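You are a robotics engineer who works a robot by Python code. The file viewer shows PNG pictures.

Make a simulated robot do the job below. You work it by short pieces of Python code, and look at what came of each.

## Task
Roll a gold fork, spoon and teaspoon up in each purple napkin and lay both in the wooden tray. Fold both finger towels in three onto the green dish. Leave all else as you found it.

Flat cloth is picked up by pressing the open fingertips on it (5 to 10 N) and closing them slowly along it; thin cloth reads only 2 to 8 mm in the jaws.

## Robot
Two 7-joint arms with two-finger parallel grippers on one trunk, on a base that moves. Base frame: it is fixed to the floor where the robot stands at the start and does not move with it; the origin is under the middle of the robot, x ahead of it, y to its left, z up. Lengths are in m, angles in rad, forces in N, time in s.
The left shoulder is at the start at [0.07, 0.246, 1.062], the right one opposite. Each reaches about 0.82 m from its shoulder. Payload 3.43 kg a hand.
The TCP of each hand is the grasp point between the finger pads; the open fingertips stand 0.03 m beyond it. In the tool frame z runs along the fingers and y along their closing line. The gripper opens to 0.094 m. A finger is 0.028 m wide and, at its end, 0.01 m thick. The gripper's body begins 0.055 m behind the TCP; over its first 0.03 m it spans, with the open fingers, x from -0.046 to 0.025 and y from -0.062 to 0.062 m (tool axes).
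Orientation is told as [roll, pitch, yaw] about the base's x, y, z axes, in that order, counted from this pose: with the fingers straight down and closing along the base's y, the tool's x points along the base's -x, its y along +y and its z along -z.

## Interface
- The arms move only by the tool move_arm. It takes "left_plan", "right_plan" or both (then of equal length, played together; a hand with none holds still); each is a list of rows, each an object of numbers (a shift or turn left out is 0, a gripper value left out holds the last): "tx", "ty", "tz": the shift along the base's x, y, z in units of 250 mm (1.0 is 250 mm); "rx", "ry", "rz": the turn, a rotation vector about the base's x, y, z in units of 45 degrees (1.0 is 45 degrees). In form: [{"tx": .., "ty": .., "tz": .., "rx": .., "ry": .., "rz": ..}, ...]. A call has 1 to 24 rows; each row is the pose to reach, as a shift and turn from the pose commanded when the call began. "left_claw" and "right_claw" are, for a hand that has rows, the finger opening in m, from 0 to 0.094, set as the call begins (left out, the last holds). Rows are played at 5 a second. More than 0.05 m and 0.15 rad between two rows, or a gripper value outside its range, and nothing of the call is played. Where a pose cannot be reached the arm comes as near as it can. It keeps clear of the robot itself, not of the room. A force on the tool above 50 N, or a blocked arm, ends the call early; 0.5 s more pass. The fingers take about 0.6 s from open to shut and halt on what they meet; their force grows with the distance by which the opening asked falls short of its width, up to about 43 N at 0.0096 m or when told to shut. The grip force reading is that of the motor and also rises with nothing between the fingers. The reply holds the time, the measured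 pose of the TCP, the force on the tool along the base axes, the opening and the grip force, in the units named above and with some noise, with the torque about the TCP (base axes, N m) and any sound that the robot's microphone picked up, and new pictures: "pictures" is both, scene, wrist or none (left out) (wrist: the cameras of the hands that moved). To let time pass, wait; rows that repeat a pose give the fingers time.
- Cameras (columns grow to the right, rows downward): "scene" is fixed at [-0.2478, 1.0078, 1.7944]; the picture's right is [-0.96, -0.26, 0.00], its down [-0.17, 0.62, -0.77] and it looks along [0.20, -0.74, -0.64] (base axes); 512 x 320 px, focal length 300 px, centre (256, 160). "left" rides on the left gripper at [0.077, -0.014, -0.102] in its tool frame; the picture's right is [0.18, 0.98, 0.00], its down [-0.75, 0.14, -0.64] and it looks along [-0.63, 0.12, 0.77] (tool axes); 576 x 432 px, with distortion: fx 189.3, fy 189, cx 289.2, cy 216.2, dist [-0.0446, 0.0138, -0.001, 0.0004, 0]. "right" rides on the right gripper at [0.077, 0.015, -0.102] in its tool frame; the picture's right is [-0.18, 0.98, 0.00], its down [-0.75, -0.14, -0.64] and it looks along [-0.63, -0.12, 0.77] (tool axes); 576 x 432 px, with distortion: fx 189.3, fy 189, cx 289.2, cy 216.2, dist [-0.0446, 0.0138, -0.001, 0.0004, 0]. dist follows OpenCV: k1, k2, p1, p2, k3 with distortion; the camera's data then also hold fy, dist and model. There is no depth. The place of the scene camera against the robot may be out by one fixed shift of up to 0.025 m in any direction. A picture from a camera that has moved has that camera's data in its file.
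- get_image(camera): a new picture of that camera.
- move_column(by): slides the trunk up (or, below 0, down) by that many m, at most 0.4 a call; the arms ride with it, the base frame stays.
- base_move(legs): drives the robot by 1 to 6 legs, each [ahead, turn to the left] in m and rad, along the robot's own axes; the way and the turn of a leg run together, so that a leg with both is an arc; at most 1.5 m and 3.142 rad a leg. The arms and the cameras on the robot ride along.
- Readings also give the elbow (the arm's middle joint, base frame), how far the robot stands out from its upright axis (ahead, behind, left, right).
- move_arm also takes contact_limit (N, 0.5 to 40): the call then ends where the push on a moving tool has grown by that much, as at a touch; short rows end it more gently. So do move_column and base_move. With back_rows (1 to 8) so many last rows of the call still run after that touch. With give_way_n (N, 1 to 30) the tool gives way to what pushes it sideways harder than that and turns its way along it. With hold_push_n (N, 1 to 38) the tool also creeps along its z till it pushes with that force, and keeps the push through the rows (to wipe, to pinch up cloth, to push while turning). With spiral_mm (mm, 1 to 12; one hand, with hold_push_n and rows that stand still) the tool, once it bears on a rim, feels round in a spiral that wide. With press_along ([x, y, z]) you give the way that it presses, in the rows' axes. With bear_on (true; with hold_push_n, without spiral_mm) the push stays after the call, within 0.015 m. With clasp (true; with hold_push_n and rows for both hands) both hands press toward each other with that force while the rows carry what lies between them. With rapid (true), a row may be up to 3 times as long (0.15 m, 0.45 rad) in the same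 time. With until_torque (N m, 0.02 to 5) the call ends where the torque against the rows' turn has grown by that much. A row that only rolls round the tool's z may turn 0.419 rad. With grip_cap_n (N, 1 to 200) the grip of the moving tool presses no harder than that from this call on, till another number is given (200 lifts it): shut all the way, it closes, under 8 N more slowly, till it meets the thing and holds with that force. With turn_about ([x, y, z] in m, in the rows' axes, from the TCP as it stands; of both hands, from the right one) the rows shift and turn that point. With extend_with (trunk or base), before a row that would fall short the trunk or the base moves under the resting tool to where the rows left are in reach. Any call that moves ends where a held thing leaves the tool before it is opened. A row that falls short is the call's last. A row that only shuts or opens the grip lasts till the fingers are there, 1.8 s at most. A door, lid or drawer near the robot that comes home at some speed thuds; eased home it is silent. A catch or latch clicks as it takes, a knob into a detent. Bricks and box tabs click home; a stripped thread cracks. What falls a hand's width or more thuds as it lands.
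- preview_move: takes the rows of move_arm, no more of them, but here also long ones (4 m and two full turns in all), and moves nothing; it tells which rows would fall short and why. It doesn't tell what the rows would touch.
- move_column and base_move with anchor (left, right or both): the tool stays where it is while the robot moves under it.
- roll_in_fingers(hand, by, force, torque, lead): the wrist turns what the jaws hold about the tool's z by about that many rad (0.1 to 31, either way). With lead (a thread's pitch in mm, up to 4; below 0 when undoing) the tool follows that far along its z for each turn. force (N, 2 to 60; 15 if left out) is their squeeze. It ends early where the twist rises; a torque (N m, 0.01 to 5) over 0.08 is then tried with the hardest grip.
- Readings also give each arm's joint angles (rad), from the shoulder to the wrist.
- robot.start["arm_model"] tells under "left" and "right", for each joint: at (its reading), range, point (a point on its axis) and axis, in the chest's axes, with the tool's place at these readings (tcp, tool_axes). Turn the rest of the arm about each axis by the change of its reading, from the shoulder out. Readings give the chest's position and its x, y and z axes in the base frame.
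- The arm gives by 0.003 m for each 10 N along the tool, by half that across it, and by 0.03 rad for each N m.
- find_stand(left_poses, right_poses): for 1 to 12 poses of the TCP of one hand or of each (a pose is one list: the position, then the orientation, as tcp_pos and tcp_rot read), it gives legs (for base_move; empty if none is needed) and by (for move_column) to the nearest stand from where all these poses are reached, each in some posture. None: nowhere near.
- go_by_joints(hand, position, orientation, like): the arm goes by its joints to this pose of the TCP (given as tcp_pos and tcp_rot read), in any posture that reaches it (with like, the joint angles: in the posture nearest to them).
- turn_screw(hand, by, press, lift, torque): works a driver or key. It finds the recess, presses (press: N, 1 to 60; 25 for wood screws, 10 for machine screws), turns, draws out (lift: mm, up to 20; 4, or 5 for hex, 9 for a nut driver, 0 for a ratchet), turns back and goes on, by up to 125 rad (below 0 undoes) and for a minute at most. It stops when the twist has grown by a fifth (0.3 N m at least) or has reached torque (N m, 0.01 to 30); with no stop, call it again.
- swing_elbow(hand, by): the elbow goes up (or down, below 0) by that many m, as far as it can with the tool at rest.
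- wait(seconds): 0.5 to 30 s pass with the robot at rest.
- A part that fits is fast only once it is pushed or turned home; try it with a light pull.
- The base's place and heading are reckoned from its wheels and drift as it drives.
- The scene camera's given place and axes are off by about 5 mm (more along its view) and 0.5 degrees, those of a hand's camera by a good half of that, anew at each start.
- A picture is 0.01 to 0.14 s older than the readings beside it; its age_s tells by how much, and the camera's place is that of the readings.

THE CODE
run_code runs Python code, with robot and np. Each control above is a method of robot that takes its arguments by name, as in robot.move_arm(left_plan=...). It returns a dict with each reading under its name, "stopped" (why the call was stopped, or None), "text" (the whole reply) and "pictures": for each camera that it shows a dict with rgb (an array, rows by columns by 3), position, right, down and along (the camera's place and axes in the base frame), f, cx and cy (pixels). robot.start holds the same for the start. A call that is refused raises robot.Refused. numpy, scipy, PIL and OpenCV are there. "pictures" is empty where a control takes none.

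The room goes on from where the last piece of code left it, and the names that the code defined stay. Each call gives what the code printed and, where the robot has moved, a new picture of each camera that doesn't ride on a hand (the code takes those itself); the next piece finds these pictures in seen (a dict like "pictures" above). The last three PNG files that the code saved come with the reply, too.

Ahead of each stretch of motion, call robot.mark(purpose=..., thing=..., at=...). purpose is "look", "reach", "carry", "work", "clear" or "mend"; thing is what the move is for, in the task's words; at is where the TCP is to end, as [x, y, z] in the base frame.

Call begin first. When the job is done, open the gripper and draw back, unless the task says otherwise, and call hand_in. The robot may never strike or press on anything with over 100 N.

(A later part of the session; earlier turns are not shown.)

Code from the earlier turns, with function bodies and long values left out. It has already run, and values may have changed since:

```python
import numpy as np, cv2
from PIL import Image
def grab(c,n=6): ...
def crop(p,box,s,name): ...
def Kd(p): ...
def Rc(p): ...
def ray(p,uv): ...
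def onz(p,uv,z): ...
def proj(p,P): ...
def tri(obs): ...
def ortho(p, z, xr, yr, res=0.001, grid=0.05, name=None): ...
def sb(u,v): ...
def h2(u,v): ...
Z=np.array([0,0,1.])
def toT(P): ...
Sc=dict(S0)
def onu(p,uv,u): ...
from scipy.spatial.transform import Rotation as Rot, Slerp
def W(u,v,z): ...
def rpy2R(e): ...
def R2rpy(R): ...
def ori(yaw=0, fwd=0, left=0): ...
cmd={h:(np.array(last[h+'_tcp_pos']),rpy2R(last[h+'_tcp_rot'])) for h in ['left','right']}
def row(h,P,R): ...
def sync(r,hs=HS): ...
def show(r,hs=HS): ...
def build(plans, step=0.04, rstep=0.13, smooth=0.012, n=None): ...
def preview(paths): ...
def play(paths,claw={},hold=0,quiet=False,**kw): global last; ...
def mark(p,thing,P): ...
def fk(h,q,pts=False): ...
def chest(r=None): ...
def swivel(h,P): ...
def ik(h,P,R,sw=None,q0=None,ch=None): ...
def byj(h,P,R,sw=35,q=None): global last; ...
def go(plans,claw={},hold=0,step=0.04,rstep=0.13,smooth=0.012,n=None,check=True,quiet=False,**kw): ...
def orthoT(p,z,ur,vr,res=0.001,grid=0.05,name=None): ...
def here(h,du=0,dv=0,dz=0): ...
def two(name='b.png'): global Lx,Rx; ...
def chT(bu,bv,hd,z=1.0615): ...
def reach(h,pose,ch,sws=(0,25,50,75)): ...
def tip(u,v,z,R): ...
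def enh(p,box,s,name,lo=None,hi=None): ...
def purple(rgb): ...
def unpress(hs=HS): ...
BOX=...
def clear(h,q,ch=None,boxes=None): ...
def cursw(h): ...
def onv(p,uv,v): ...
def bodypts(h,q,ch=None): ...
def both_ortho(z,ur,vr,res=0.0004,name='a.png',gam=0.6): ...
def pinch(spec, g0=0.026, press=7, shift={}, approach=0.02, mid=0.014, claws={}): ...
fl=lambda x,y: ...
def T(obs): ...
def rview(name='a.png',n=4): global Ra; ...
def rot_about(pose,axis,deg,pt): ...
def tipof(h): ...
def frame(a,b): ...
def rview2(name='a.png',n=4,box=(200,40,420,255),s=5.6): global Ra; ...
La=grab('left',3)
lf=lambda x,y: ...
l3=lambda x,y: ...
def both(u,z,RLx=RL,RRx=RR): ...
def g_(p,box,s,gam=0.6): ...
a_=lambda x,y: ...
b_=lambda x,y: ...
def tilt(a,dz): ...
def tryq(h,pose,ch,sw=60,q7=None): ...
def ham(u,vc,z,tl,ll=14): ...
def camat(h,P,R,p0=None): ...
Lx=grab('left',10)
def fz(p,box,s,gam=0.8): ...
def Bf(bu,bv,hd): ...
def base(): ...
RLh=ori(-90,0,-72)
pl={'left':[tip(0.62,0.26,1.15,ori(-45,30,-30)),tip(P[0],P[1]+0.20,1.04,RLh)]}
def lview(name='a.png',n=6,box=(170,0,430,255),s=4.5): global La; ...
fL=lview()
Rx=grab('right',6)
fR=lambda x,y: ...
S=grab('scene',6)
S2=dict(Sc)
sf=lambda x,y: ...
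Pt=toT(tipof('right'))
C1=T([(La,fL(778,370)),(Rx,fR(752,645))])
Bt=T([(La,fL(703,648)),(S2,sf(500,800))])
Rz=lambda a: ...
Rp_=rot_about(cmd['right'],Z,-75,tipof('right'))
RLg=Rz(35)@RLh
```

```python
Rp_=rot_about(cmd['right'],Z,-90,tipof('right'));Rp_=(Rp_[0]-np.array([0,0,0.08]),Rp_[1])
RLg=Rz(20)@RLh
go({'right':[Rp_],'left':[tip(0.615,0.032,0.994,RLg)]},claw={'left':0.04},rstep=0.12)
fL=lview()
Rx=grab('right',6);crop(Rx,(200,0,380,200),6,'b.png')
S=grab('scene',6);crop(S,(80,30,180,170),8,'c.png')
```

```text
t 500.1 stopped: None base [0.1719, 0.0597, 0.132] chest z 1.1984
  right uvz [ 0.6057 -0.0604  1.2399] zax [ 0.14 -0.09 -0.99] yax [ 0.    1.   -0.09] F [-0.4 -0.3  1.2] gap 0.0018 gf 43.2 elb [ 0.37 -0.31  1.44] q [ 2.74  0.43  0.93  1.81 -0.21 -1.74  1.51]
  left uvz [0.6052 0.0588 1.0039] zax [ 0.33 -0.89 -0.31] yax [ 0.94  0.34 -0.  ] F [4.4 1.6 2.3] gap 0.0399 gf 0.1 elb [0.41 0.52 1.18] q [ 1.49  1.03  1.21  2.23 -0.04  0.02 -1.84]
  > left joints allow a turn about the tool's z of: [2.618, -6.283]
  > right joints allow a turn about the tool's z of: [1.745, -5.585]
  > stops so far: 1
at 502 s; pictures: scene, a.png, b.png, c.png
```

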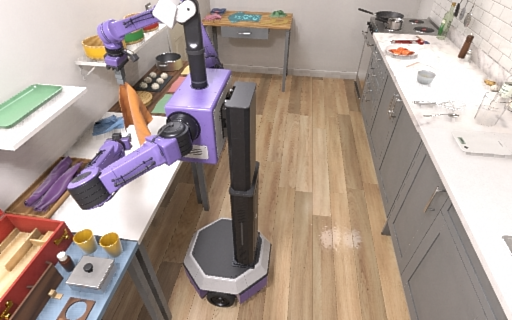

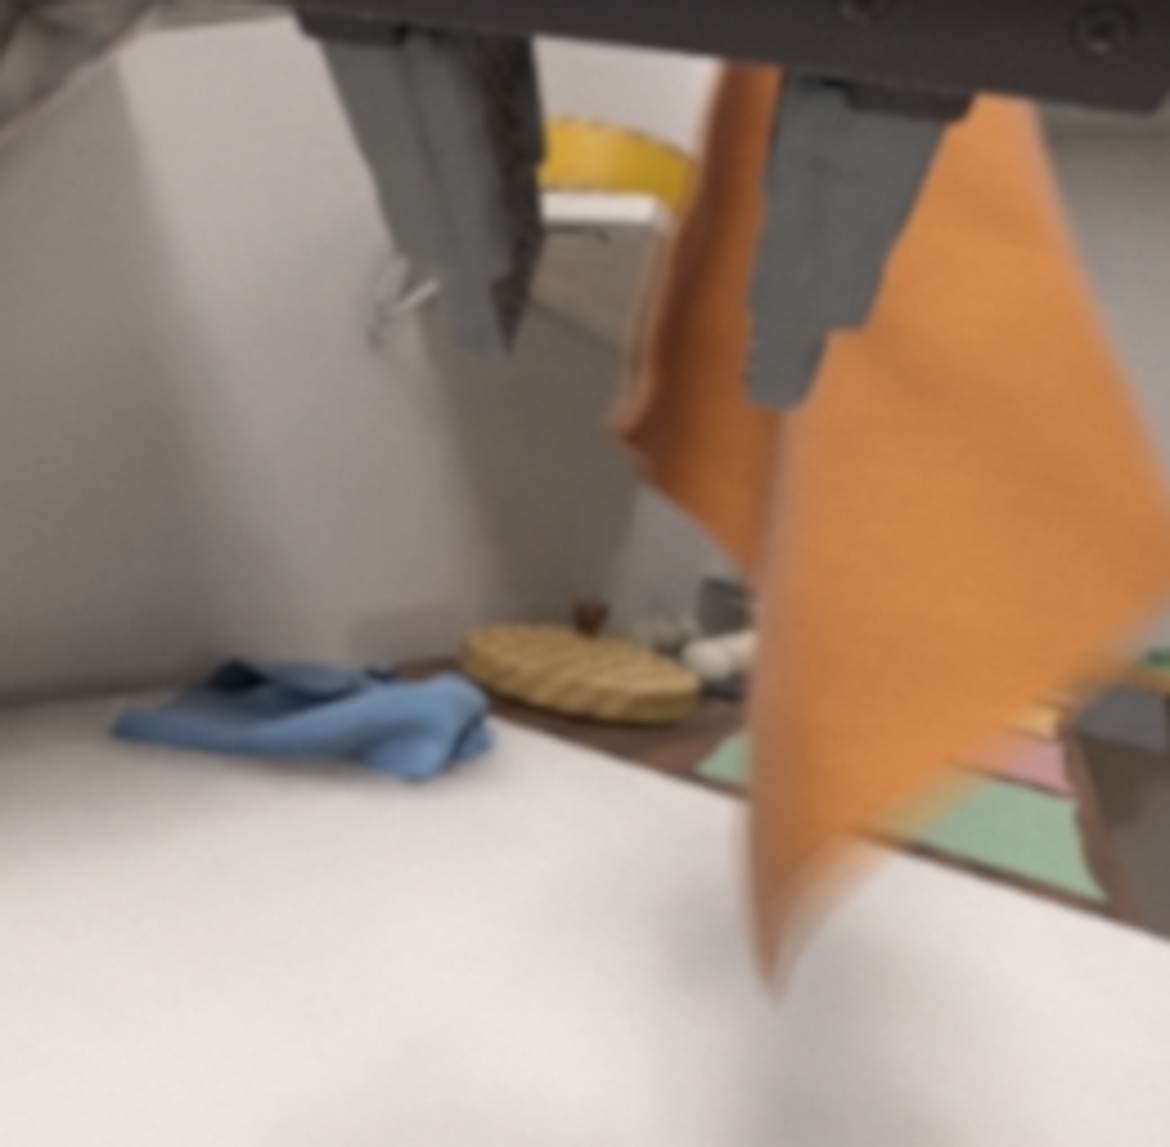

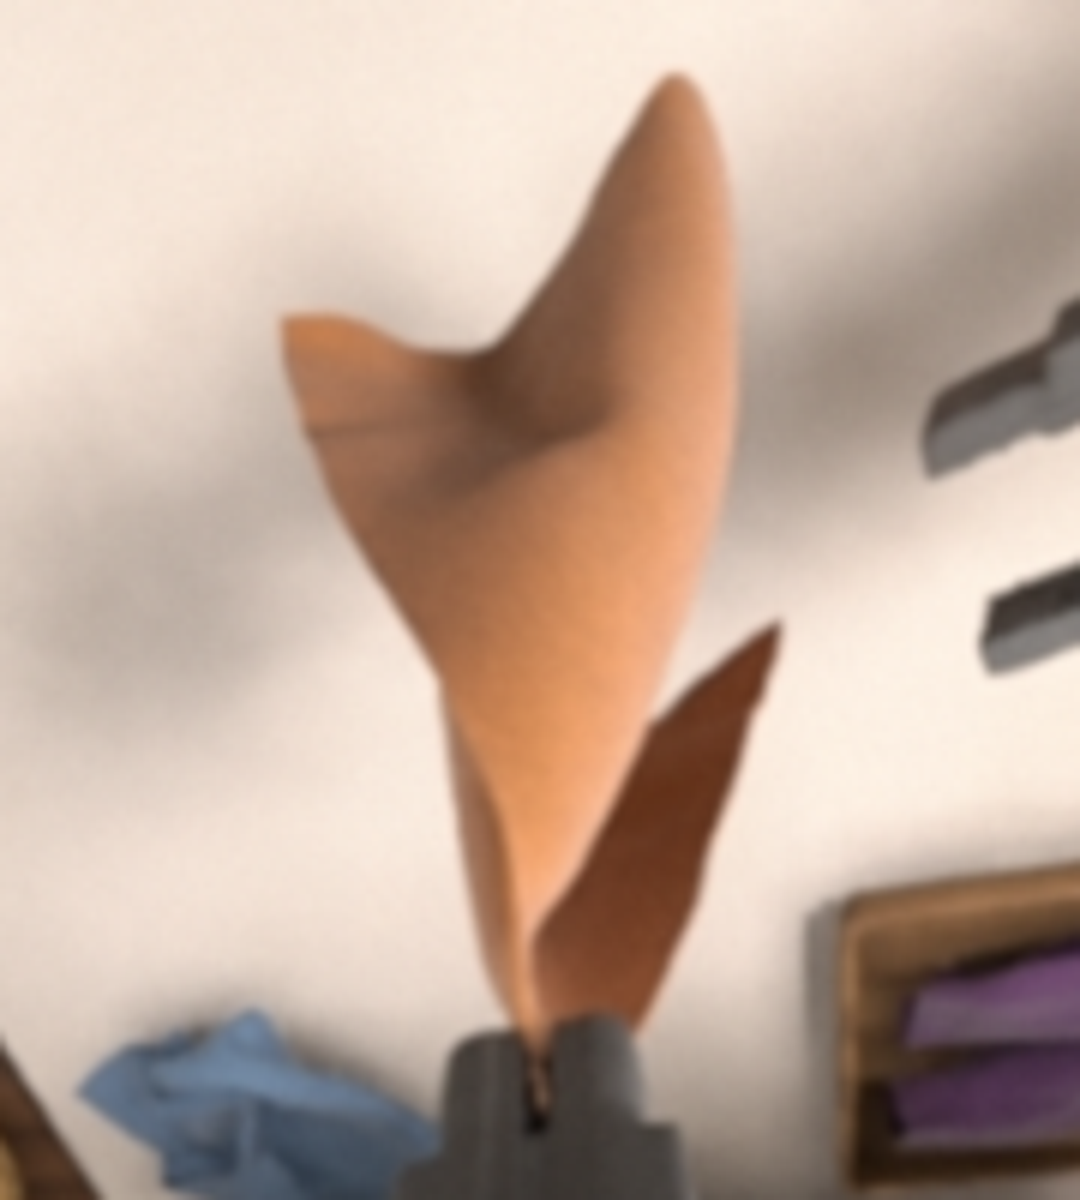

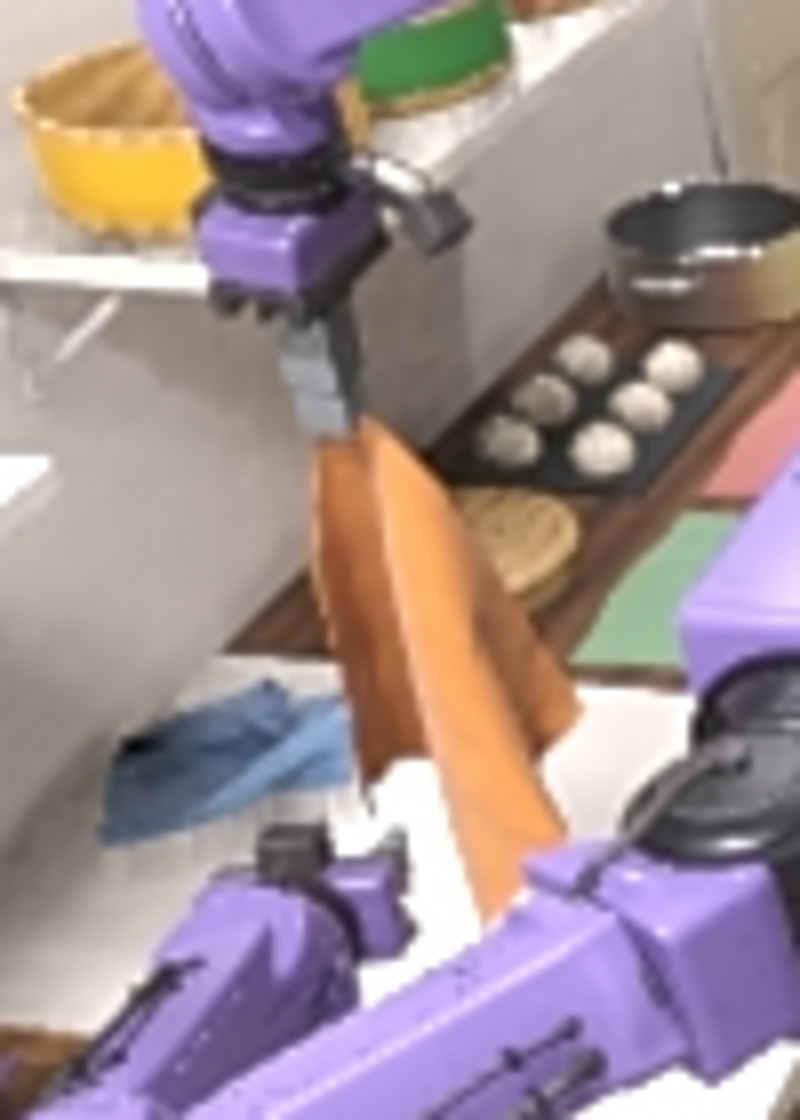

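```python
fL=lview()
print('C1',T([(La,fL(612,428)),(Rx,fR(782,620))]))
for p in [(782,620),(715,670),(652,725)]: print(toT(onz(Rx,fR(*p),0.982)))
```

```text
C1 (array([ 0.633 , -0.0113,  0.9762]), array([0.0015, 0.0015]))
[ 0.6297 -0.0124  0.982 ]
[ 0.6399 -0.0314  0.982 ]
[ 0.6523 -0.0507  0.982 ]
at 502 s; pictures: a.png
```

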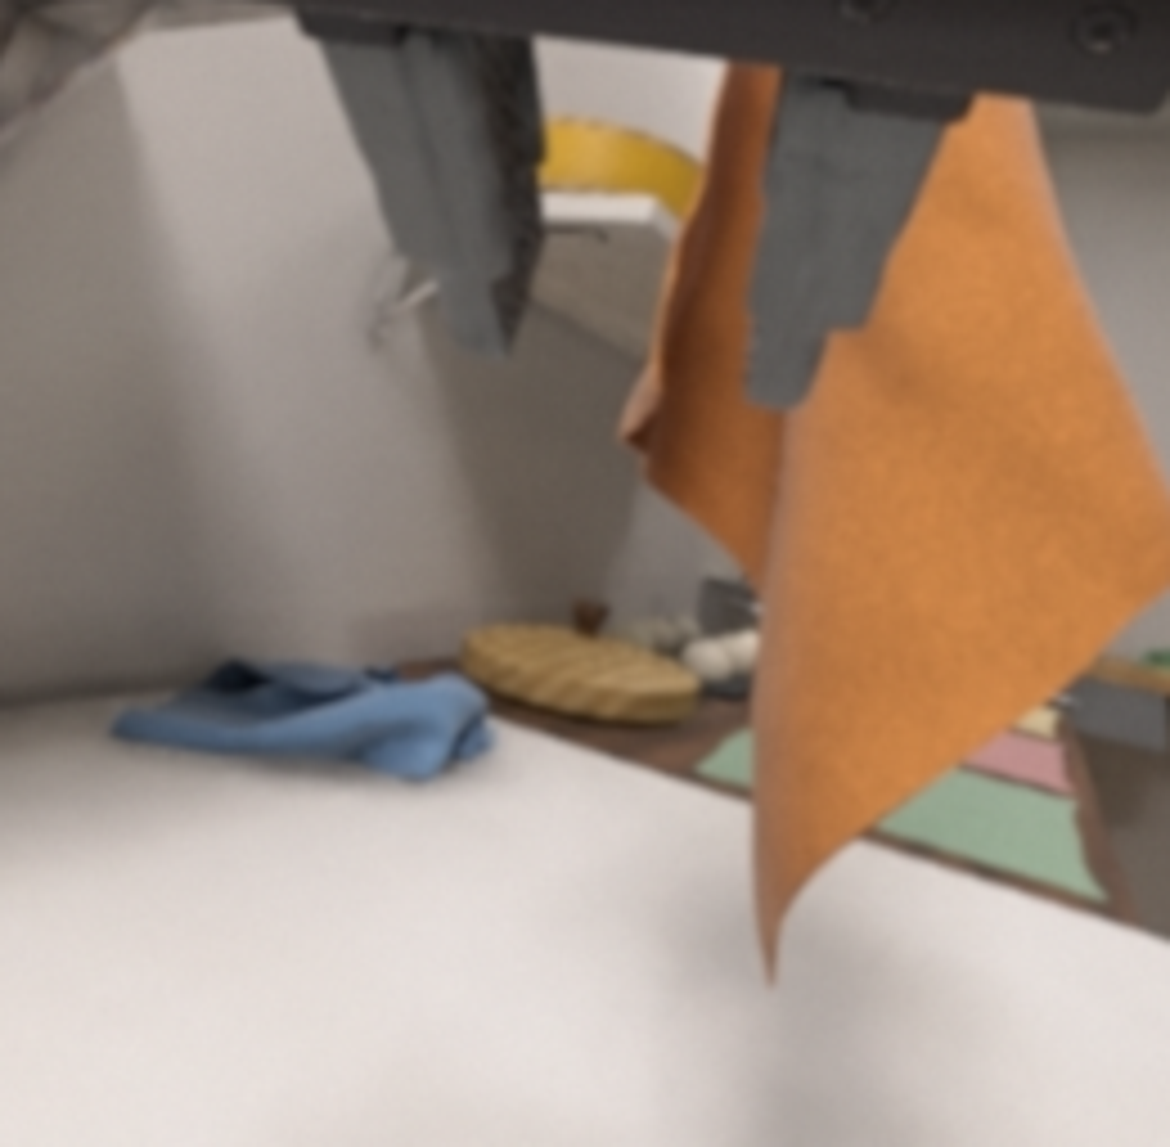

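```python
RLg=Rz(25)@RLh
g=tip(0.6385,-0.027,0.985,RLg)
mark('reach','finger towels',g[0])
go({'left':[tip(0.626,0.0,0.992,RLg),g]},claw={'left':0.03},step=0.022,quiet=True)
r=play({'left':[g]},claw={'left':0.0},hold=1)
fL=lview()
Rx=grab('right',6);crop(Rx,(200,0,380,200),6,'b.png')
```

```text
t 504.6 stopped: None base [0.1719, 0.0597, 0.132] chest z 1.1984
  left uvz [ 0.6261 -0.002   0.9945] zax [ 0.4  -0.86 -0.31] yax [ 0.91  0.42 -0.  ] F [3.9 1.6 1.3] gap 0.0018 gf 43.1 elb [0.46 0.47 1.15] q [ 1.38  0.8   1.31  2.13 -0.12  0.27 -1.85]
  > left joints allow a turn about the tool's z of: [2.793, -6.283]
  > stops so far: 1
at 505 s; pictures: scene, a.png, b.png
```

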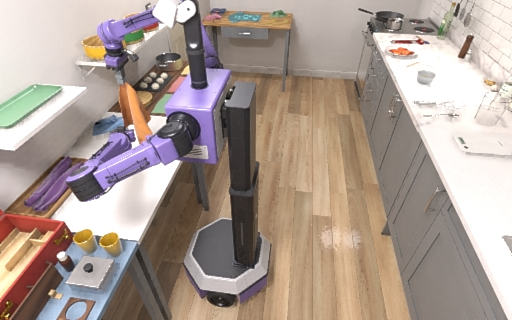

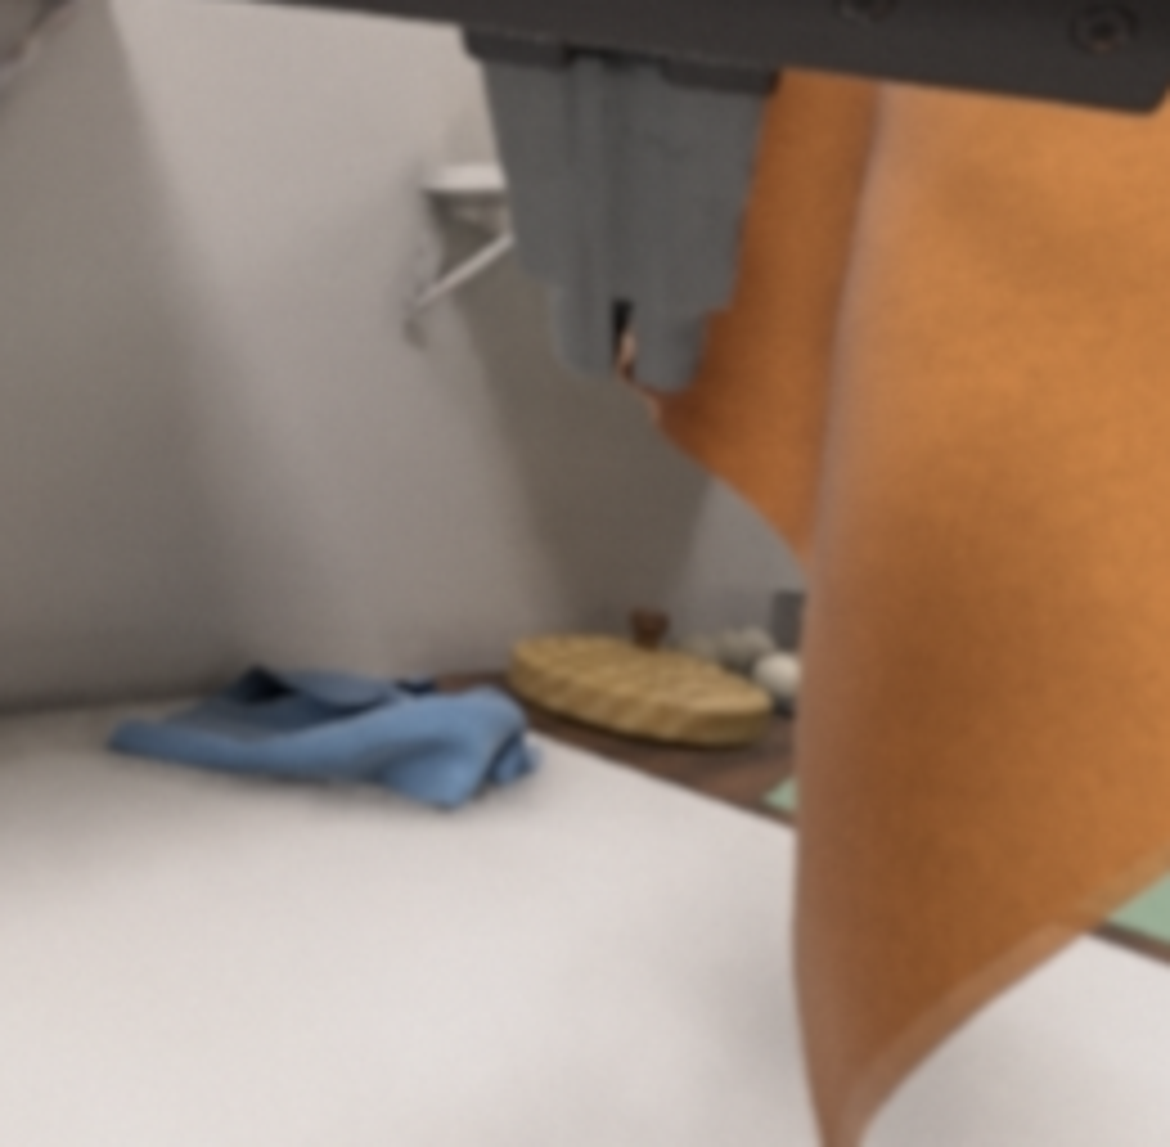

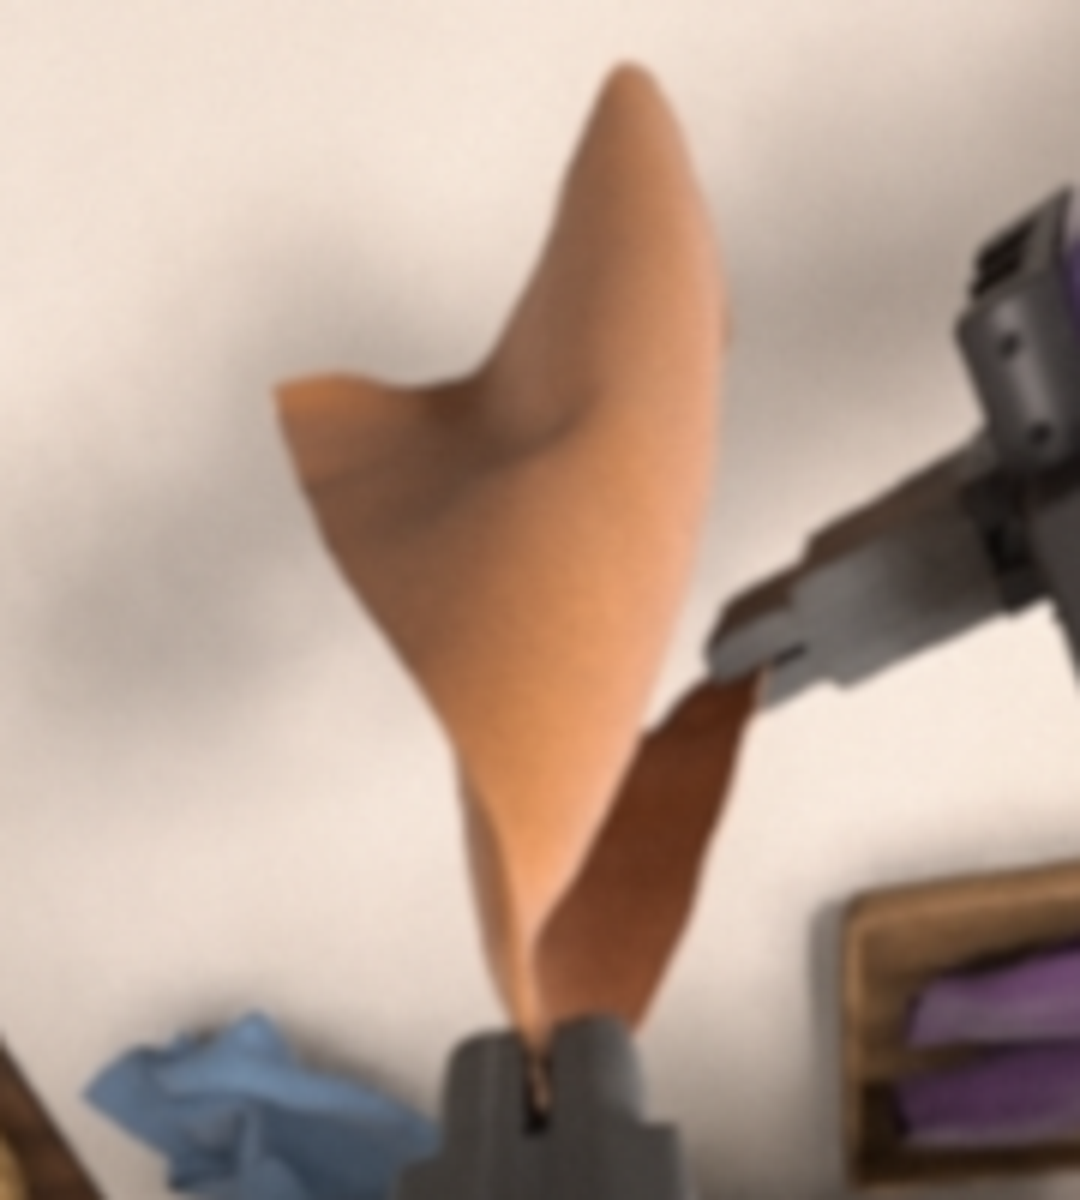

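```python
import inspect
print(BOX)
print(base(), chest())
for h in ('left','right'): print(h, tipof(h), cmd[h])
two()
s=robot.get_image(camera='scene')['pictures']['scene']
from PIL import Image
Image.fromarray(s['rgb']).resize((1536,960),Image.LANCZOS).save('s.png')
```

```text
{'shelf': ([0.775, -0.08, 1.15], [1.03, 0.385, 1.172]), 'wall': ([1.022, -2, 0], [1.2, 3, 3]), 'redbox': ([0.655, 0.42, 0.78], [0.93, 0.85, 0.925]), 'lid': ([0.9, 0.42, 0.9], [1.02, 0.85, 1.2]), 'cups': ([0.43, 0.42, 0.78], [0.61, 0.52, 0.905]), 'dish': ([0.86, -0.06, 1.17], [1.02, 0.28, 1.195]), 'shelf2': ([0.775, -1.1, 1.15], [1.03, -0.345, 1.26]), 'shelf3': ([0.775, 0.7, 1.15], [1.03, 1.3, 1.5]), 'board': ([0.57, 0.55, 0.78], [0.66, 0.86, 0.94])}
(np.float64(0.17789428326843054), np.float64(0.038305665121642074), np.float64(0.5630428957268672)) (array([0.1732, 0.0553, 1.1984]), array([[ 0.9912, -0.1321,  0.0001],
       [ 0.1321,  0.9912,  0.    ],
       [-0.0001,  0.    ,  1.    ]]))
left [0.637 0.051 0.985] (array([0.6219, 0.0752, 0.9943]), array([[-0.1638,  0.848 ,  0.504 ],
       [ 0.2621,  0.5299, -0.8065],
       [-0.9511, -0.    , -0.309 ]]))
right [0.6133 0.0125 1.2101] (array([0.6089, 0.0145, 1.2397]), array([[-0.9817, -0.1183,  0.1492],
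       [-0.1295,  0.9892, -0.068 ],
       [-0.1395, -0.086 , -0.9865]]))
at 505 s; pictures: b.png, s.png
```

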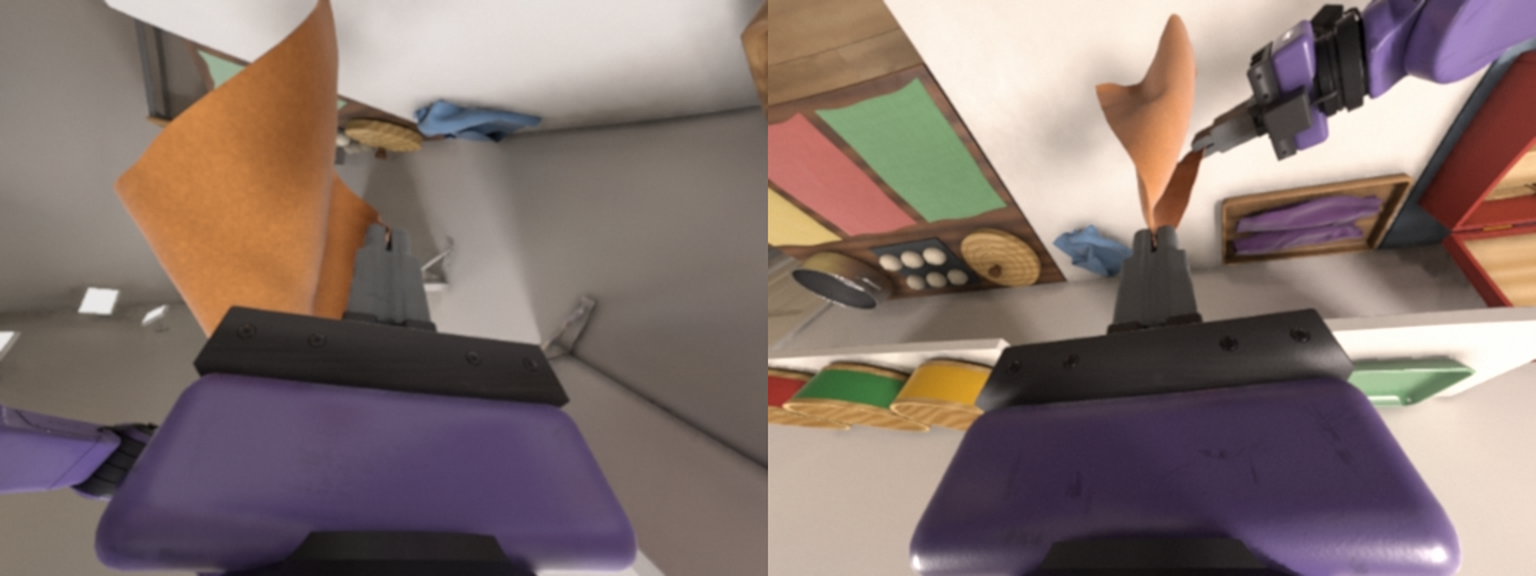

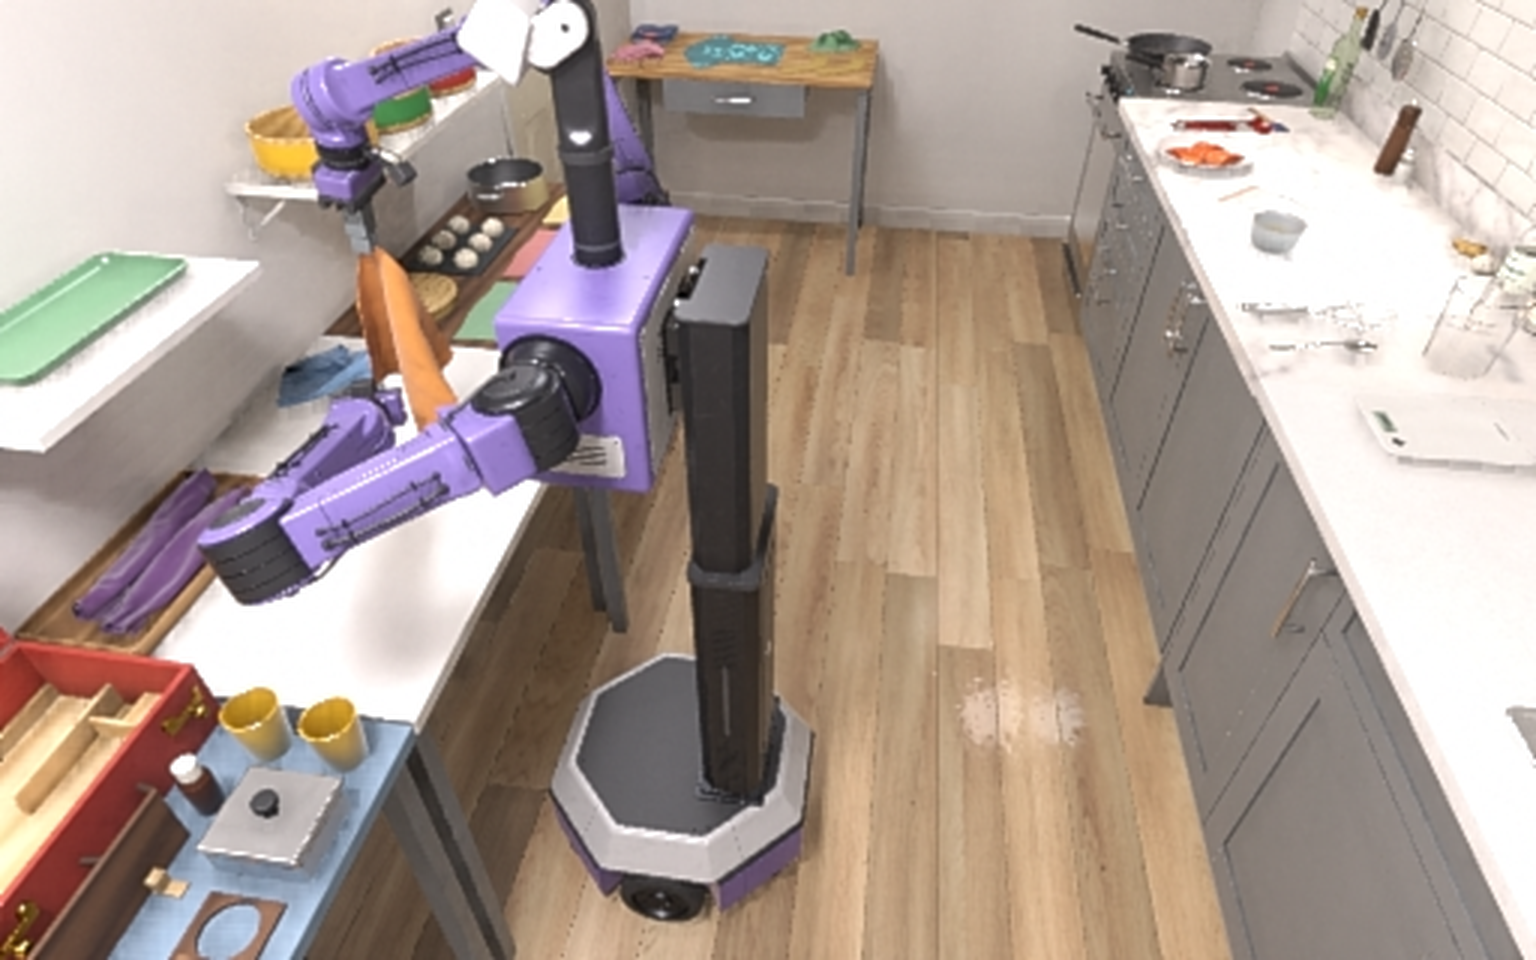

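```python
from scipy.spatial.transform import Rotation as Rot, Slerp
print(tip(0.52,0.21,1.1,ori(-90,0,-10)))
def interp(h,uvz1,R1,n,ease=None):
    p0=toT(tipof(h)); R0=cmd[h][1]
    sl=Slerp([0,1],Rot.from_matrix([R0,R1]))
    out=[]
    for i in range(1,n+1):
        t=i/n
        p=p0+(np.array(uvz1)-p0)*t
        out.append(tip(*p,sl(t).as_matrix()))
    return out
RLs=ori(-90,0,-10); RRs=ori(90,0,10)
pl=interp('left',(0.52,0.205,1.10),RLs,12); pr=interp('right',(0.52,-0.005,1.10),RRs,12)
paths=build({'left':pl,'right':pr})
print(len(paths['left']))
print(preview(paths))
import dis
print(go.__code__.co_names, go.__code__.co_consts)
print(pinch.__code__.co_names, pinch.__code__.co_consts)
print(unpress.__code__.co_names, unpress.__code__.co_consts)
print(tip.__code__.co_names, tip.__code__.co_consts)
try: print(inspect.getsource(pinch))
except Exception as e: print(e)
```

```text
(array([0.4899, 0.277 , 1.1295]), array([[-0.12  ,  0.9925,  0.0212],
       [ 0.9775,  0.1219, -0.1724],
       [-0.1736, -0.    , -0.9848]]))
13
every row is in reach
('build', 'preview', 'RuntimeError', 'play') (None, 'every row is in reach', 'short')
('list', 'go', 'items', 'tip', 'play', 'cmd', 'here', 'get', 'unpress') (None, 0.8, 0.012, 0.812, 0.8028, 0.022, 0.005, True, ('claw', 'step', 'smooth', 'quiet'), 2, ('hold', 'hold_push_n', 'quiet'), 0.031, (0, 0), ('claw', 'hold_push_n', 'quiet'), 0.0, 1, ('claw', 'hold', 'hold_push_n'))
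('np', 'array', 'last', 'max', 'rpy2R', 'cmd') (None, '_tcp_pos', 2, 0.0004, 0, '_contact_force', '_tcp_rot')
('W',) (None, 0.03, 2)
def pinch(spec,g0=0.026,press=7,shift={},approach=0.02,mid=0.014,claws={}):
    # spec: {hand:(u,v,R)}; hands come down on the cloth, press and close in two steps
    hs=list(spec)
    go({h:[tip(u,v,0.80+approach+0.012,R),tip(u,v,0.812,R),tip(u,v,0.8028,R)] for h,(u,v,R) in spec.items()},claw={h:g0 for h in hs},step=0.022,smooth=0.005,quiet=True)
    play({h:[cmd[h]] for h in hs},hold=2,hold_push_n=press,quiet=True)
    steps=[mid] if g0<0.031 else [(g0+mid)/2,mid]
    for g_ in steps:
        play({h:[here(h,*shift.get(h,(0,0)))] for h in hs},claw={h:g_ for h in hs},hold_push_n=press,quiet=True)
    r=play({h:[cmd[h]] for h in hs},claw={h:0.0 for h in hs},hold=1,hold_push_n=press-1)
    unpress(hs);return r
at 505 s; pictures: scene
```

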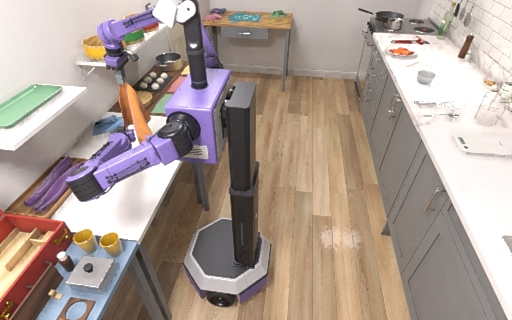

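```python
mark('carry','orange finger towel',pl[-1][0])
r=go({'left':pl,'right':pr})
print(cursw('left'),cursw('right'))
two()
s=grab('scene',4); crop(s,(60,20,260,220),5,'s.png')
```

```text
t 508.6 stopped: None base [0.1719, 0.0597, 0.132] chest z 1.1981
  left uvz [0.5199 0.2096 1.1302] zax [ 0.   -0.17 -0.98] yax [1. 0. 0.] F [ 0.1 -0.1  0.1] gap 0.0018 gf 42.6 elb [0.3  0.49 1.39] q [ 2.96  0.86  0.55  2.34 -0.36 -1.36 -0.3 ]
  right uvz [ 0.5196 -0.0106  1.1295] zax [ 0.    0.17 -0.98] yax [-1.  0. -0.] F [-0.1 -0.9  0.1] gap 0.0018 gf 43.3 elb [ 0.45 -0.37  1.34] q [ 2.23  0.69  1.34  2.2  -0.58 -1.52  0.3 ]
  > left joints allow a turn about the tool's z of: [3.142, -3.316]
  > right joints allow a turn about the tool's z of: [3.491, -4.363]
  > stops so far: 1
52.21432661846297 66.11376706418592
at 511 s; pictures: scene, b.png, s.png
```

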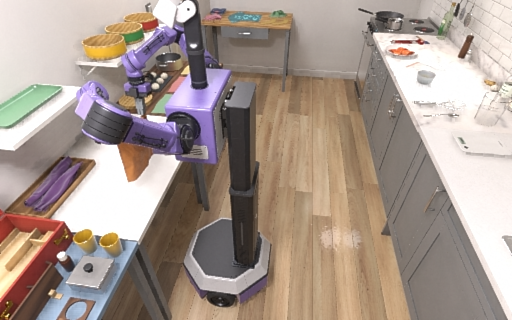

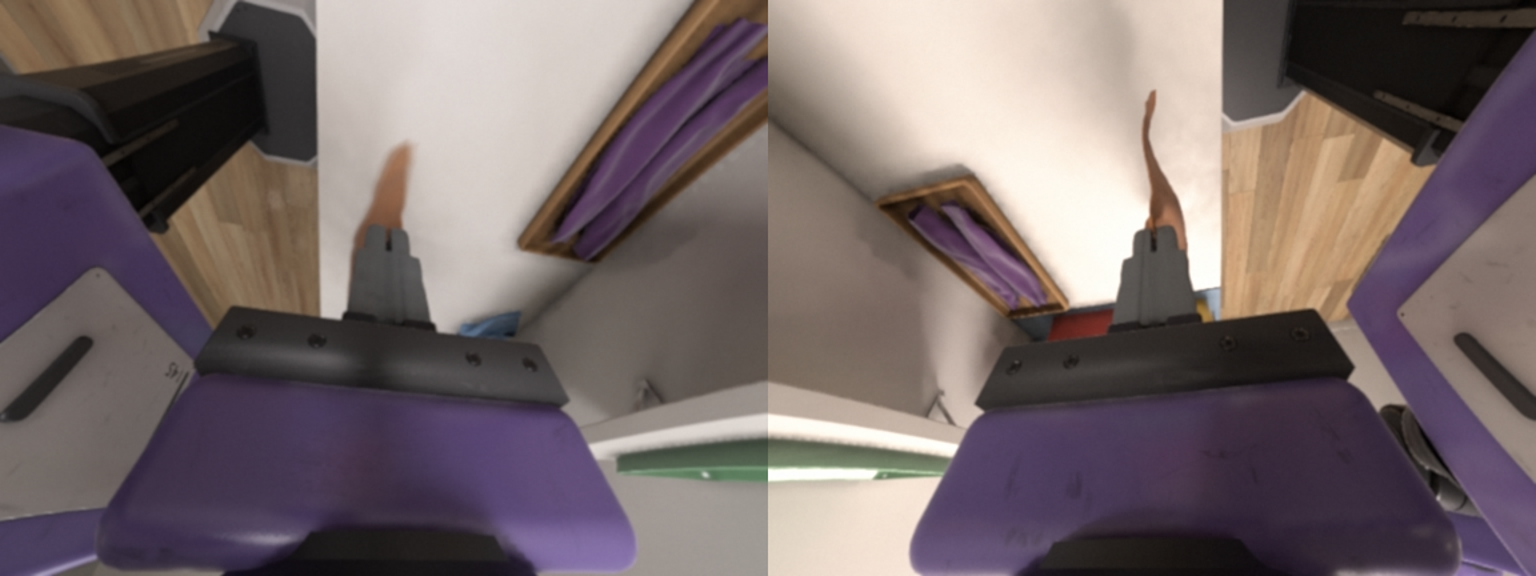

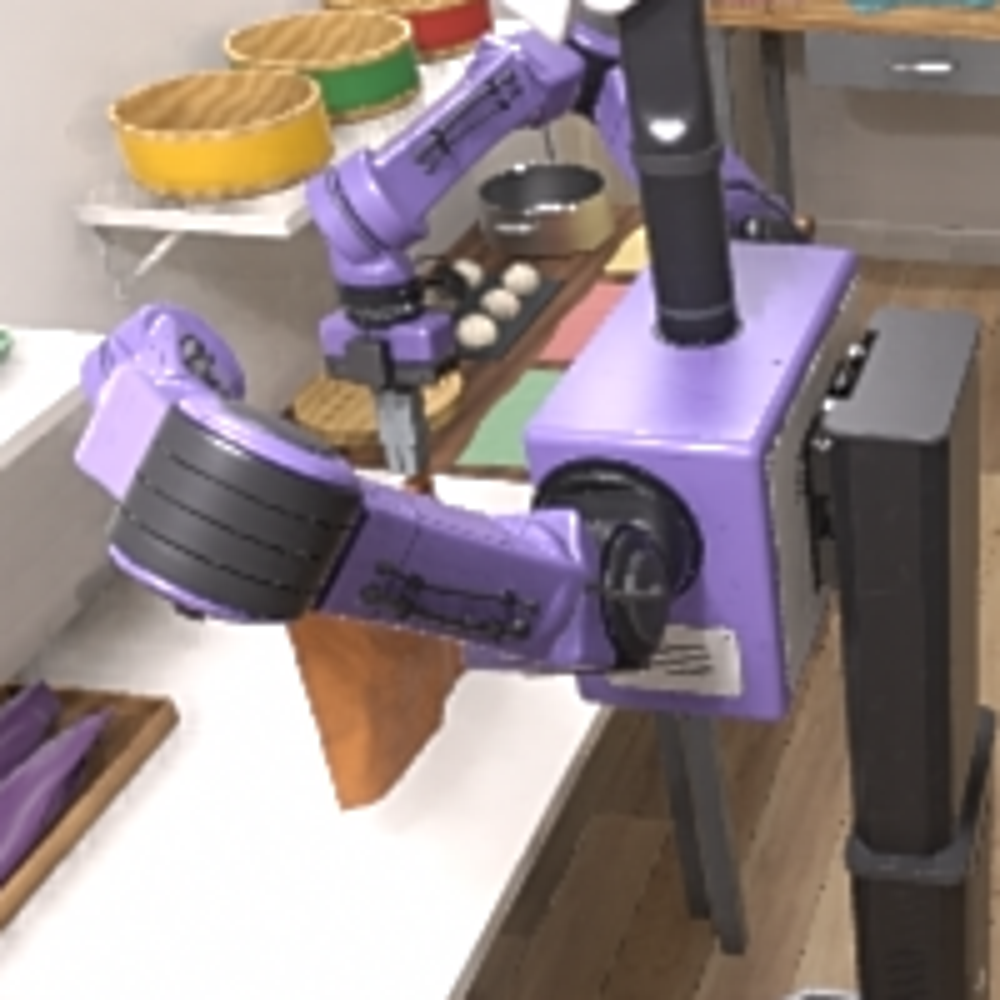

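```python
two()
S2=dict(Sc);S2['rgb']=grab('scene',6)['rgb']
Image.fromarray(np.hstack([g_(Lx,(240,40,360,200),5,0.9),g_(Rx,(240,40,360,200),5,0.9)])).save('a.png')
crop(S2,(105,130,165,195),14,'s.png')
```

```text
at 511 s; pictures: b.png, a.png, s.png
```

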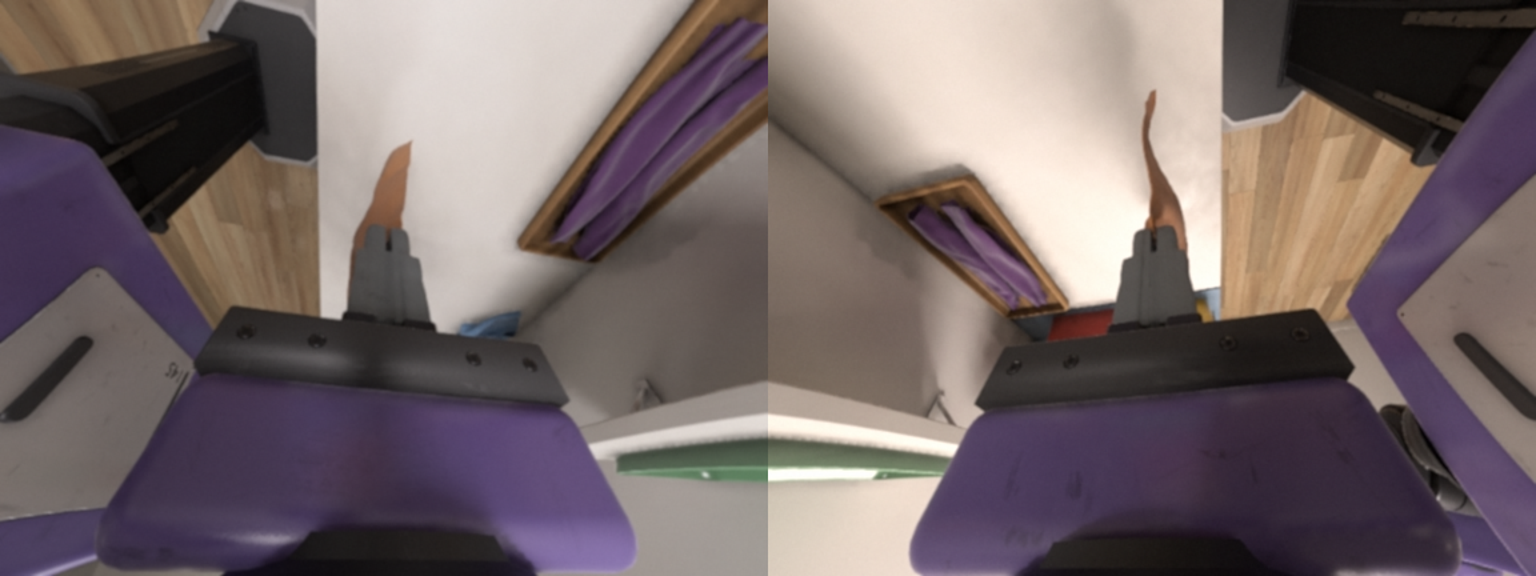

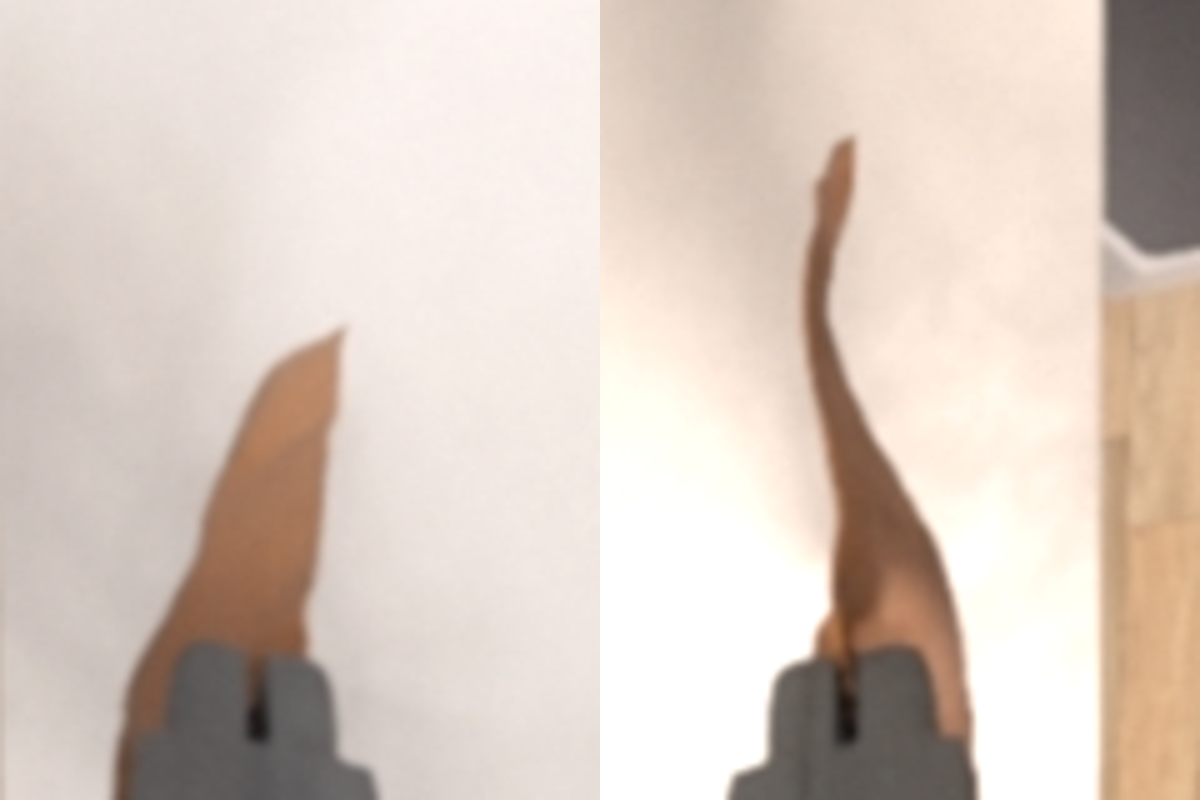

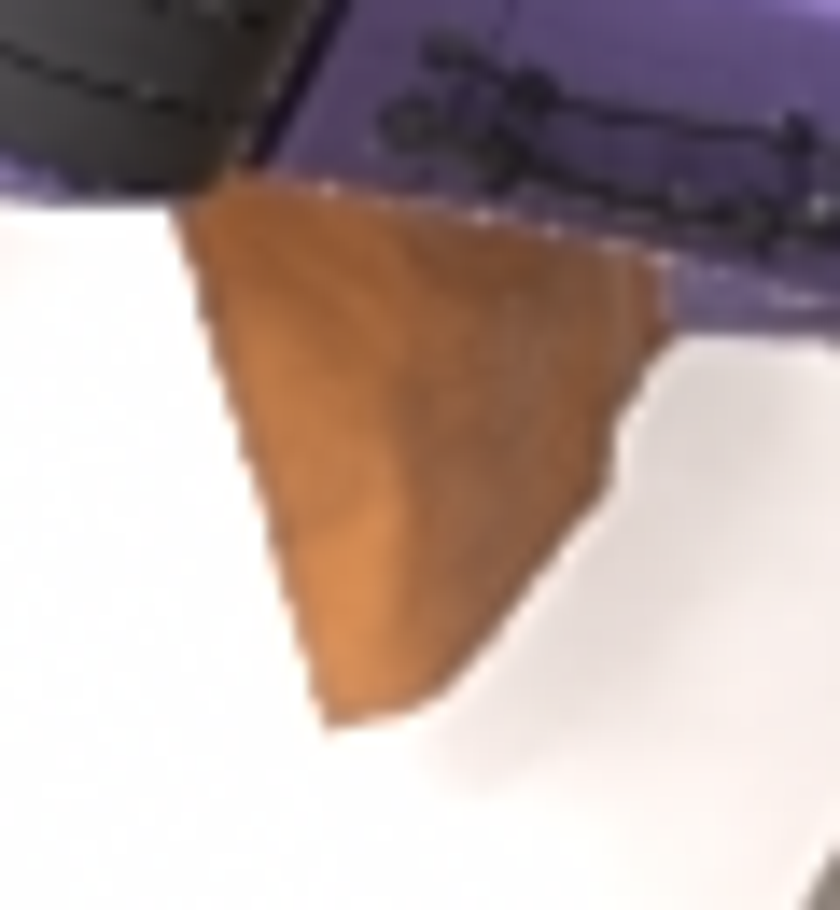

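```python
print(T([(Lx,(240+347/5-.5,40+325/5-.5)),(S2,(105+325/14-.5,130+735/14-.5))]))
print(T([(Rx,(240+(856-600)/5-.5,40+133/5-.5)),(S2,(105+672/14-.5,130+335/14-.5))]))
for z in (0.84,0.86,0.88):
    print(z,toT(onz(Lx,(240+347/5-.5,40+325/5-.5),z)),toT(onz(Rx,(240+(856-600)/5-.5,40+133/5-.5),z)))
# table front edge
for p,pts in ((Lx,[(317/1.3333,20/1.3333),(319/1.3333,300/1.3333)]),(Rx,[((1223-768)/1.3333,20/1.3333),((1221-768)/1.3333,280/1.3333)])):
    print([toT(onz(p,q,0.8)) for q in pts])
```

```text
(array([0.5459, 0.1915, 0.8754]), array([0.0033, 0.0033]))
(array([ 0.5149, -0.0302,  0.865 ]), array([0.0114, 0.0114]))
0.84 [0.5525 0.1827 0.84  ] [ 0.5049 -0.0309  0.84  ]
0.86 [0.55   0.1891 0.86  ] [ 0.5049 -0.0348  0.86  ]
0.88 [0.5475 0.1955 0.88  ] [ 0.5049 -0.0387  0.88  ]
[array([0.417 , 0.2727, 0.8   ]), array([ 0.4132, -0.2698,  0.8   ])]
[array([ 0.4172, -0.0719,  0.8   ]), array([0.4115, 0.3887, 0.8   ])]
at 511 s; pictures: none, as the robot has not moved
```

```python
def both(u,z,vl=0.205,vr=-0.005,RL=None,RR=None):
    return tip(u,vl,z,RLs if RL is None else RL),tip(u,vr,z,RRs if RR is None else RR)
way=[(0.495,1.075),(0.492,1.042),(0.525,1.022),(0.57,0.987),(0.672,0.887)]
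pl=[both(*w)[0] for w in way];pr=[both(*w)[1] for w in way]
print(preview(build({'left':pl,'right':pr},step=0.025)))
ch=chest()
print(tryq('left',pl[-1],ch,sw=52,q7=-0.3));print(tryq('right',pr[-1],ch,sw=66,q7=0.3))
mark('work','orange finger towel',pl[-1][0])
r=go({'left':pl,'right':pr},step=0.025,hold=1)
two(); both_ortho(0.802,(0.44,0.76),(-0.10,0.30))
```

```text
every row is in reach
l q=[ 2.05  0.62  0.68  1.79 -0.84 -0.95 -0.54] e=0.000 sw=52 elb=[0.47 0.44 1.29] {}
r q=[ 1.78  0.44  1.05  1.67 -1.01 -1.14 -0.15] e=0.000 sw=66 elb=[ 0.52 -0.31  1.24] {}
t 514.4 stopped: None base [0.1719, 0.0597, 0.132] chest z 1.1986
  left uvz [0.6715 0.2092 0.9168] zax [ 0.   -0.17 -0.99] yax [1. 0. 0.] F [0.2 0.4 0.7] gap 0.0018 gf 42.9 elb [0.47 0.44 1.28] q [ 2.02  0.65  0.73  1.79 -0.88 -0.99 -0.5 ]
  right uvz [ 0.6716 -0.0104  0.9163] zax [ 0.    0.17 -0.99] yax [-1. -0. -0.] F [ 0.3 -1.2  0.8] gap 0.0018 gf 43.2 elb [ 0.52 -0.32  1.22] q [ 1.7   0.48  1.15  1.68 -1.07 -1.23 -0.1 ]
  > left joints allow a turn about the tool's z of: [2.618, -4.887]
  > right joints allow a turn about the tool's z of: [4.189, -2.967]
  > stops so far: 1
at 514 s; pictures: scene, b.png, a.png
```

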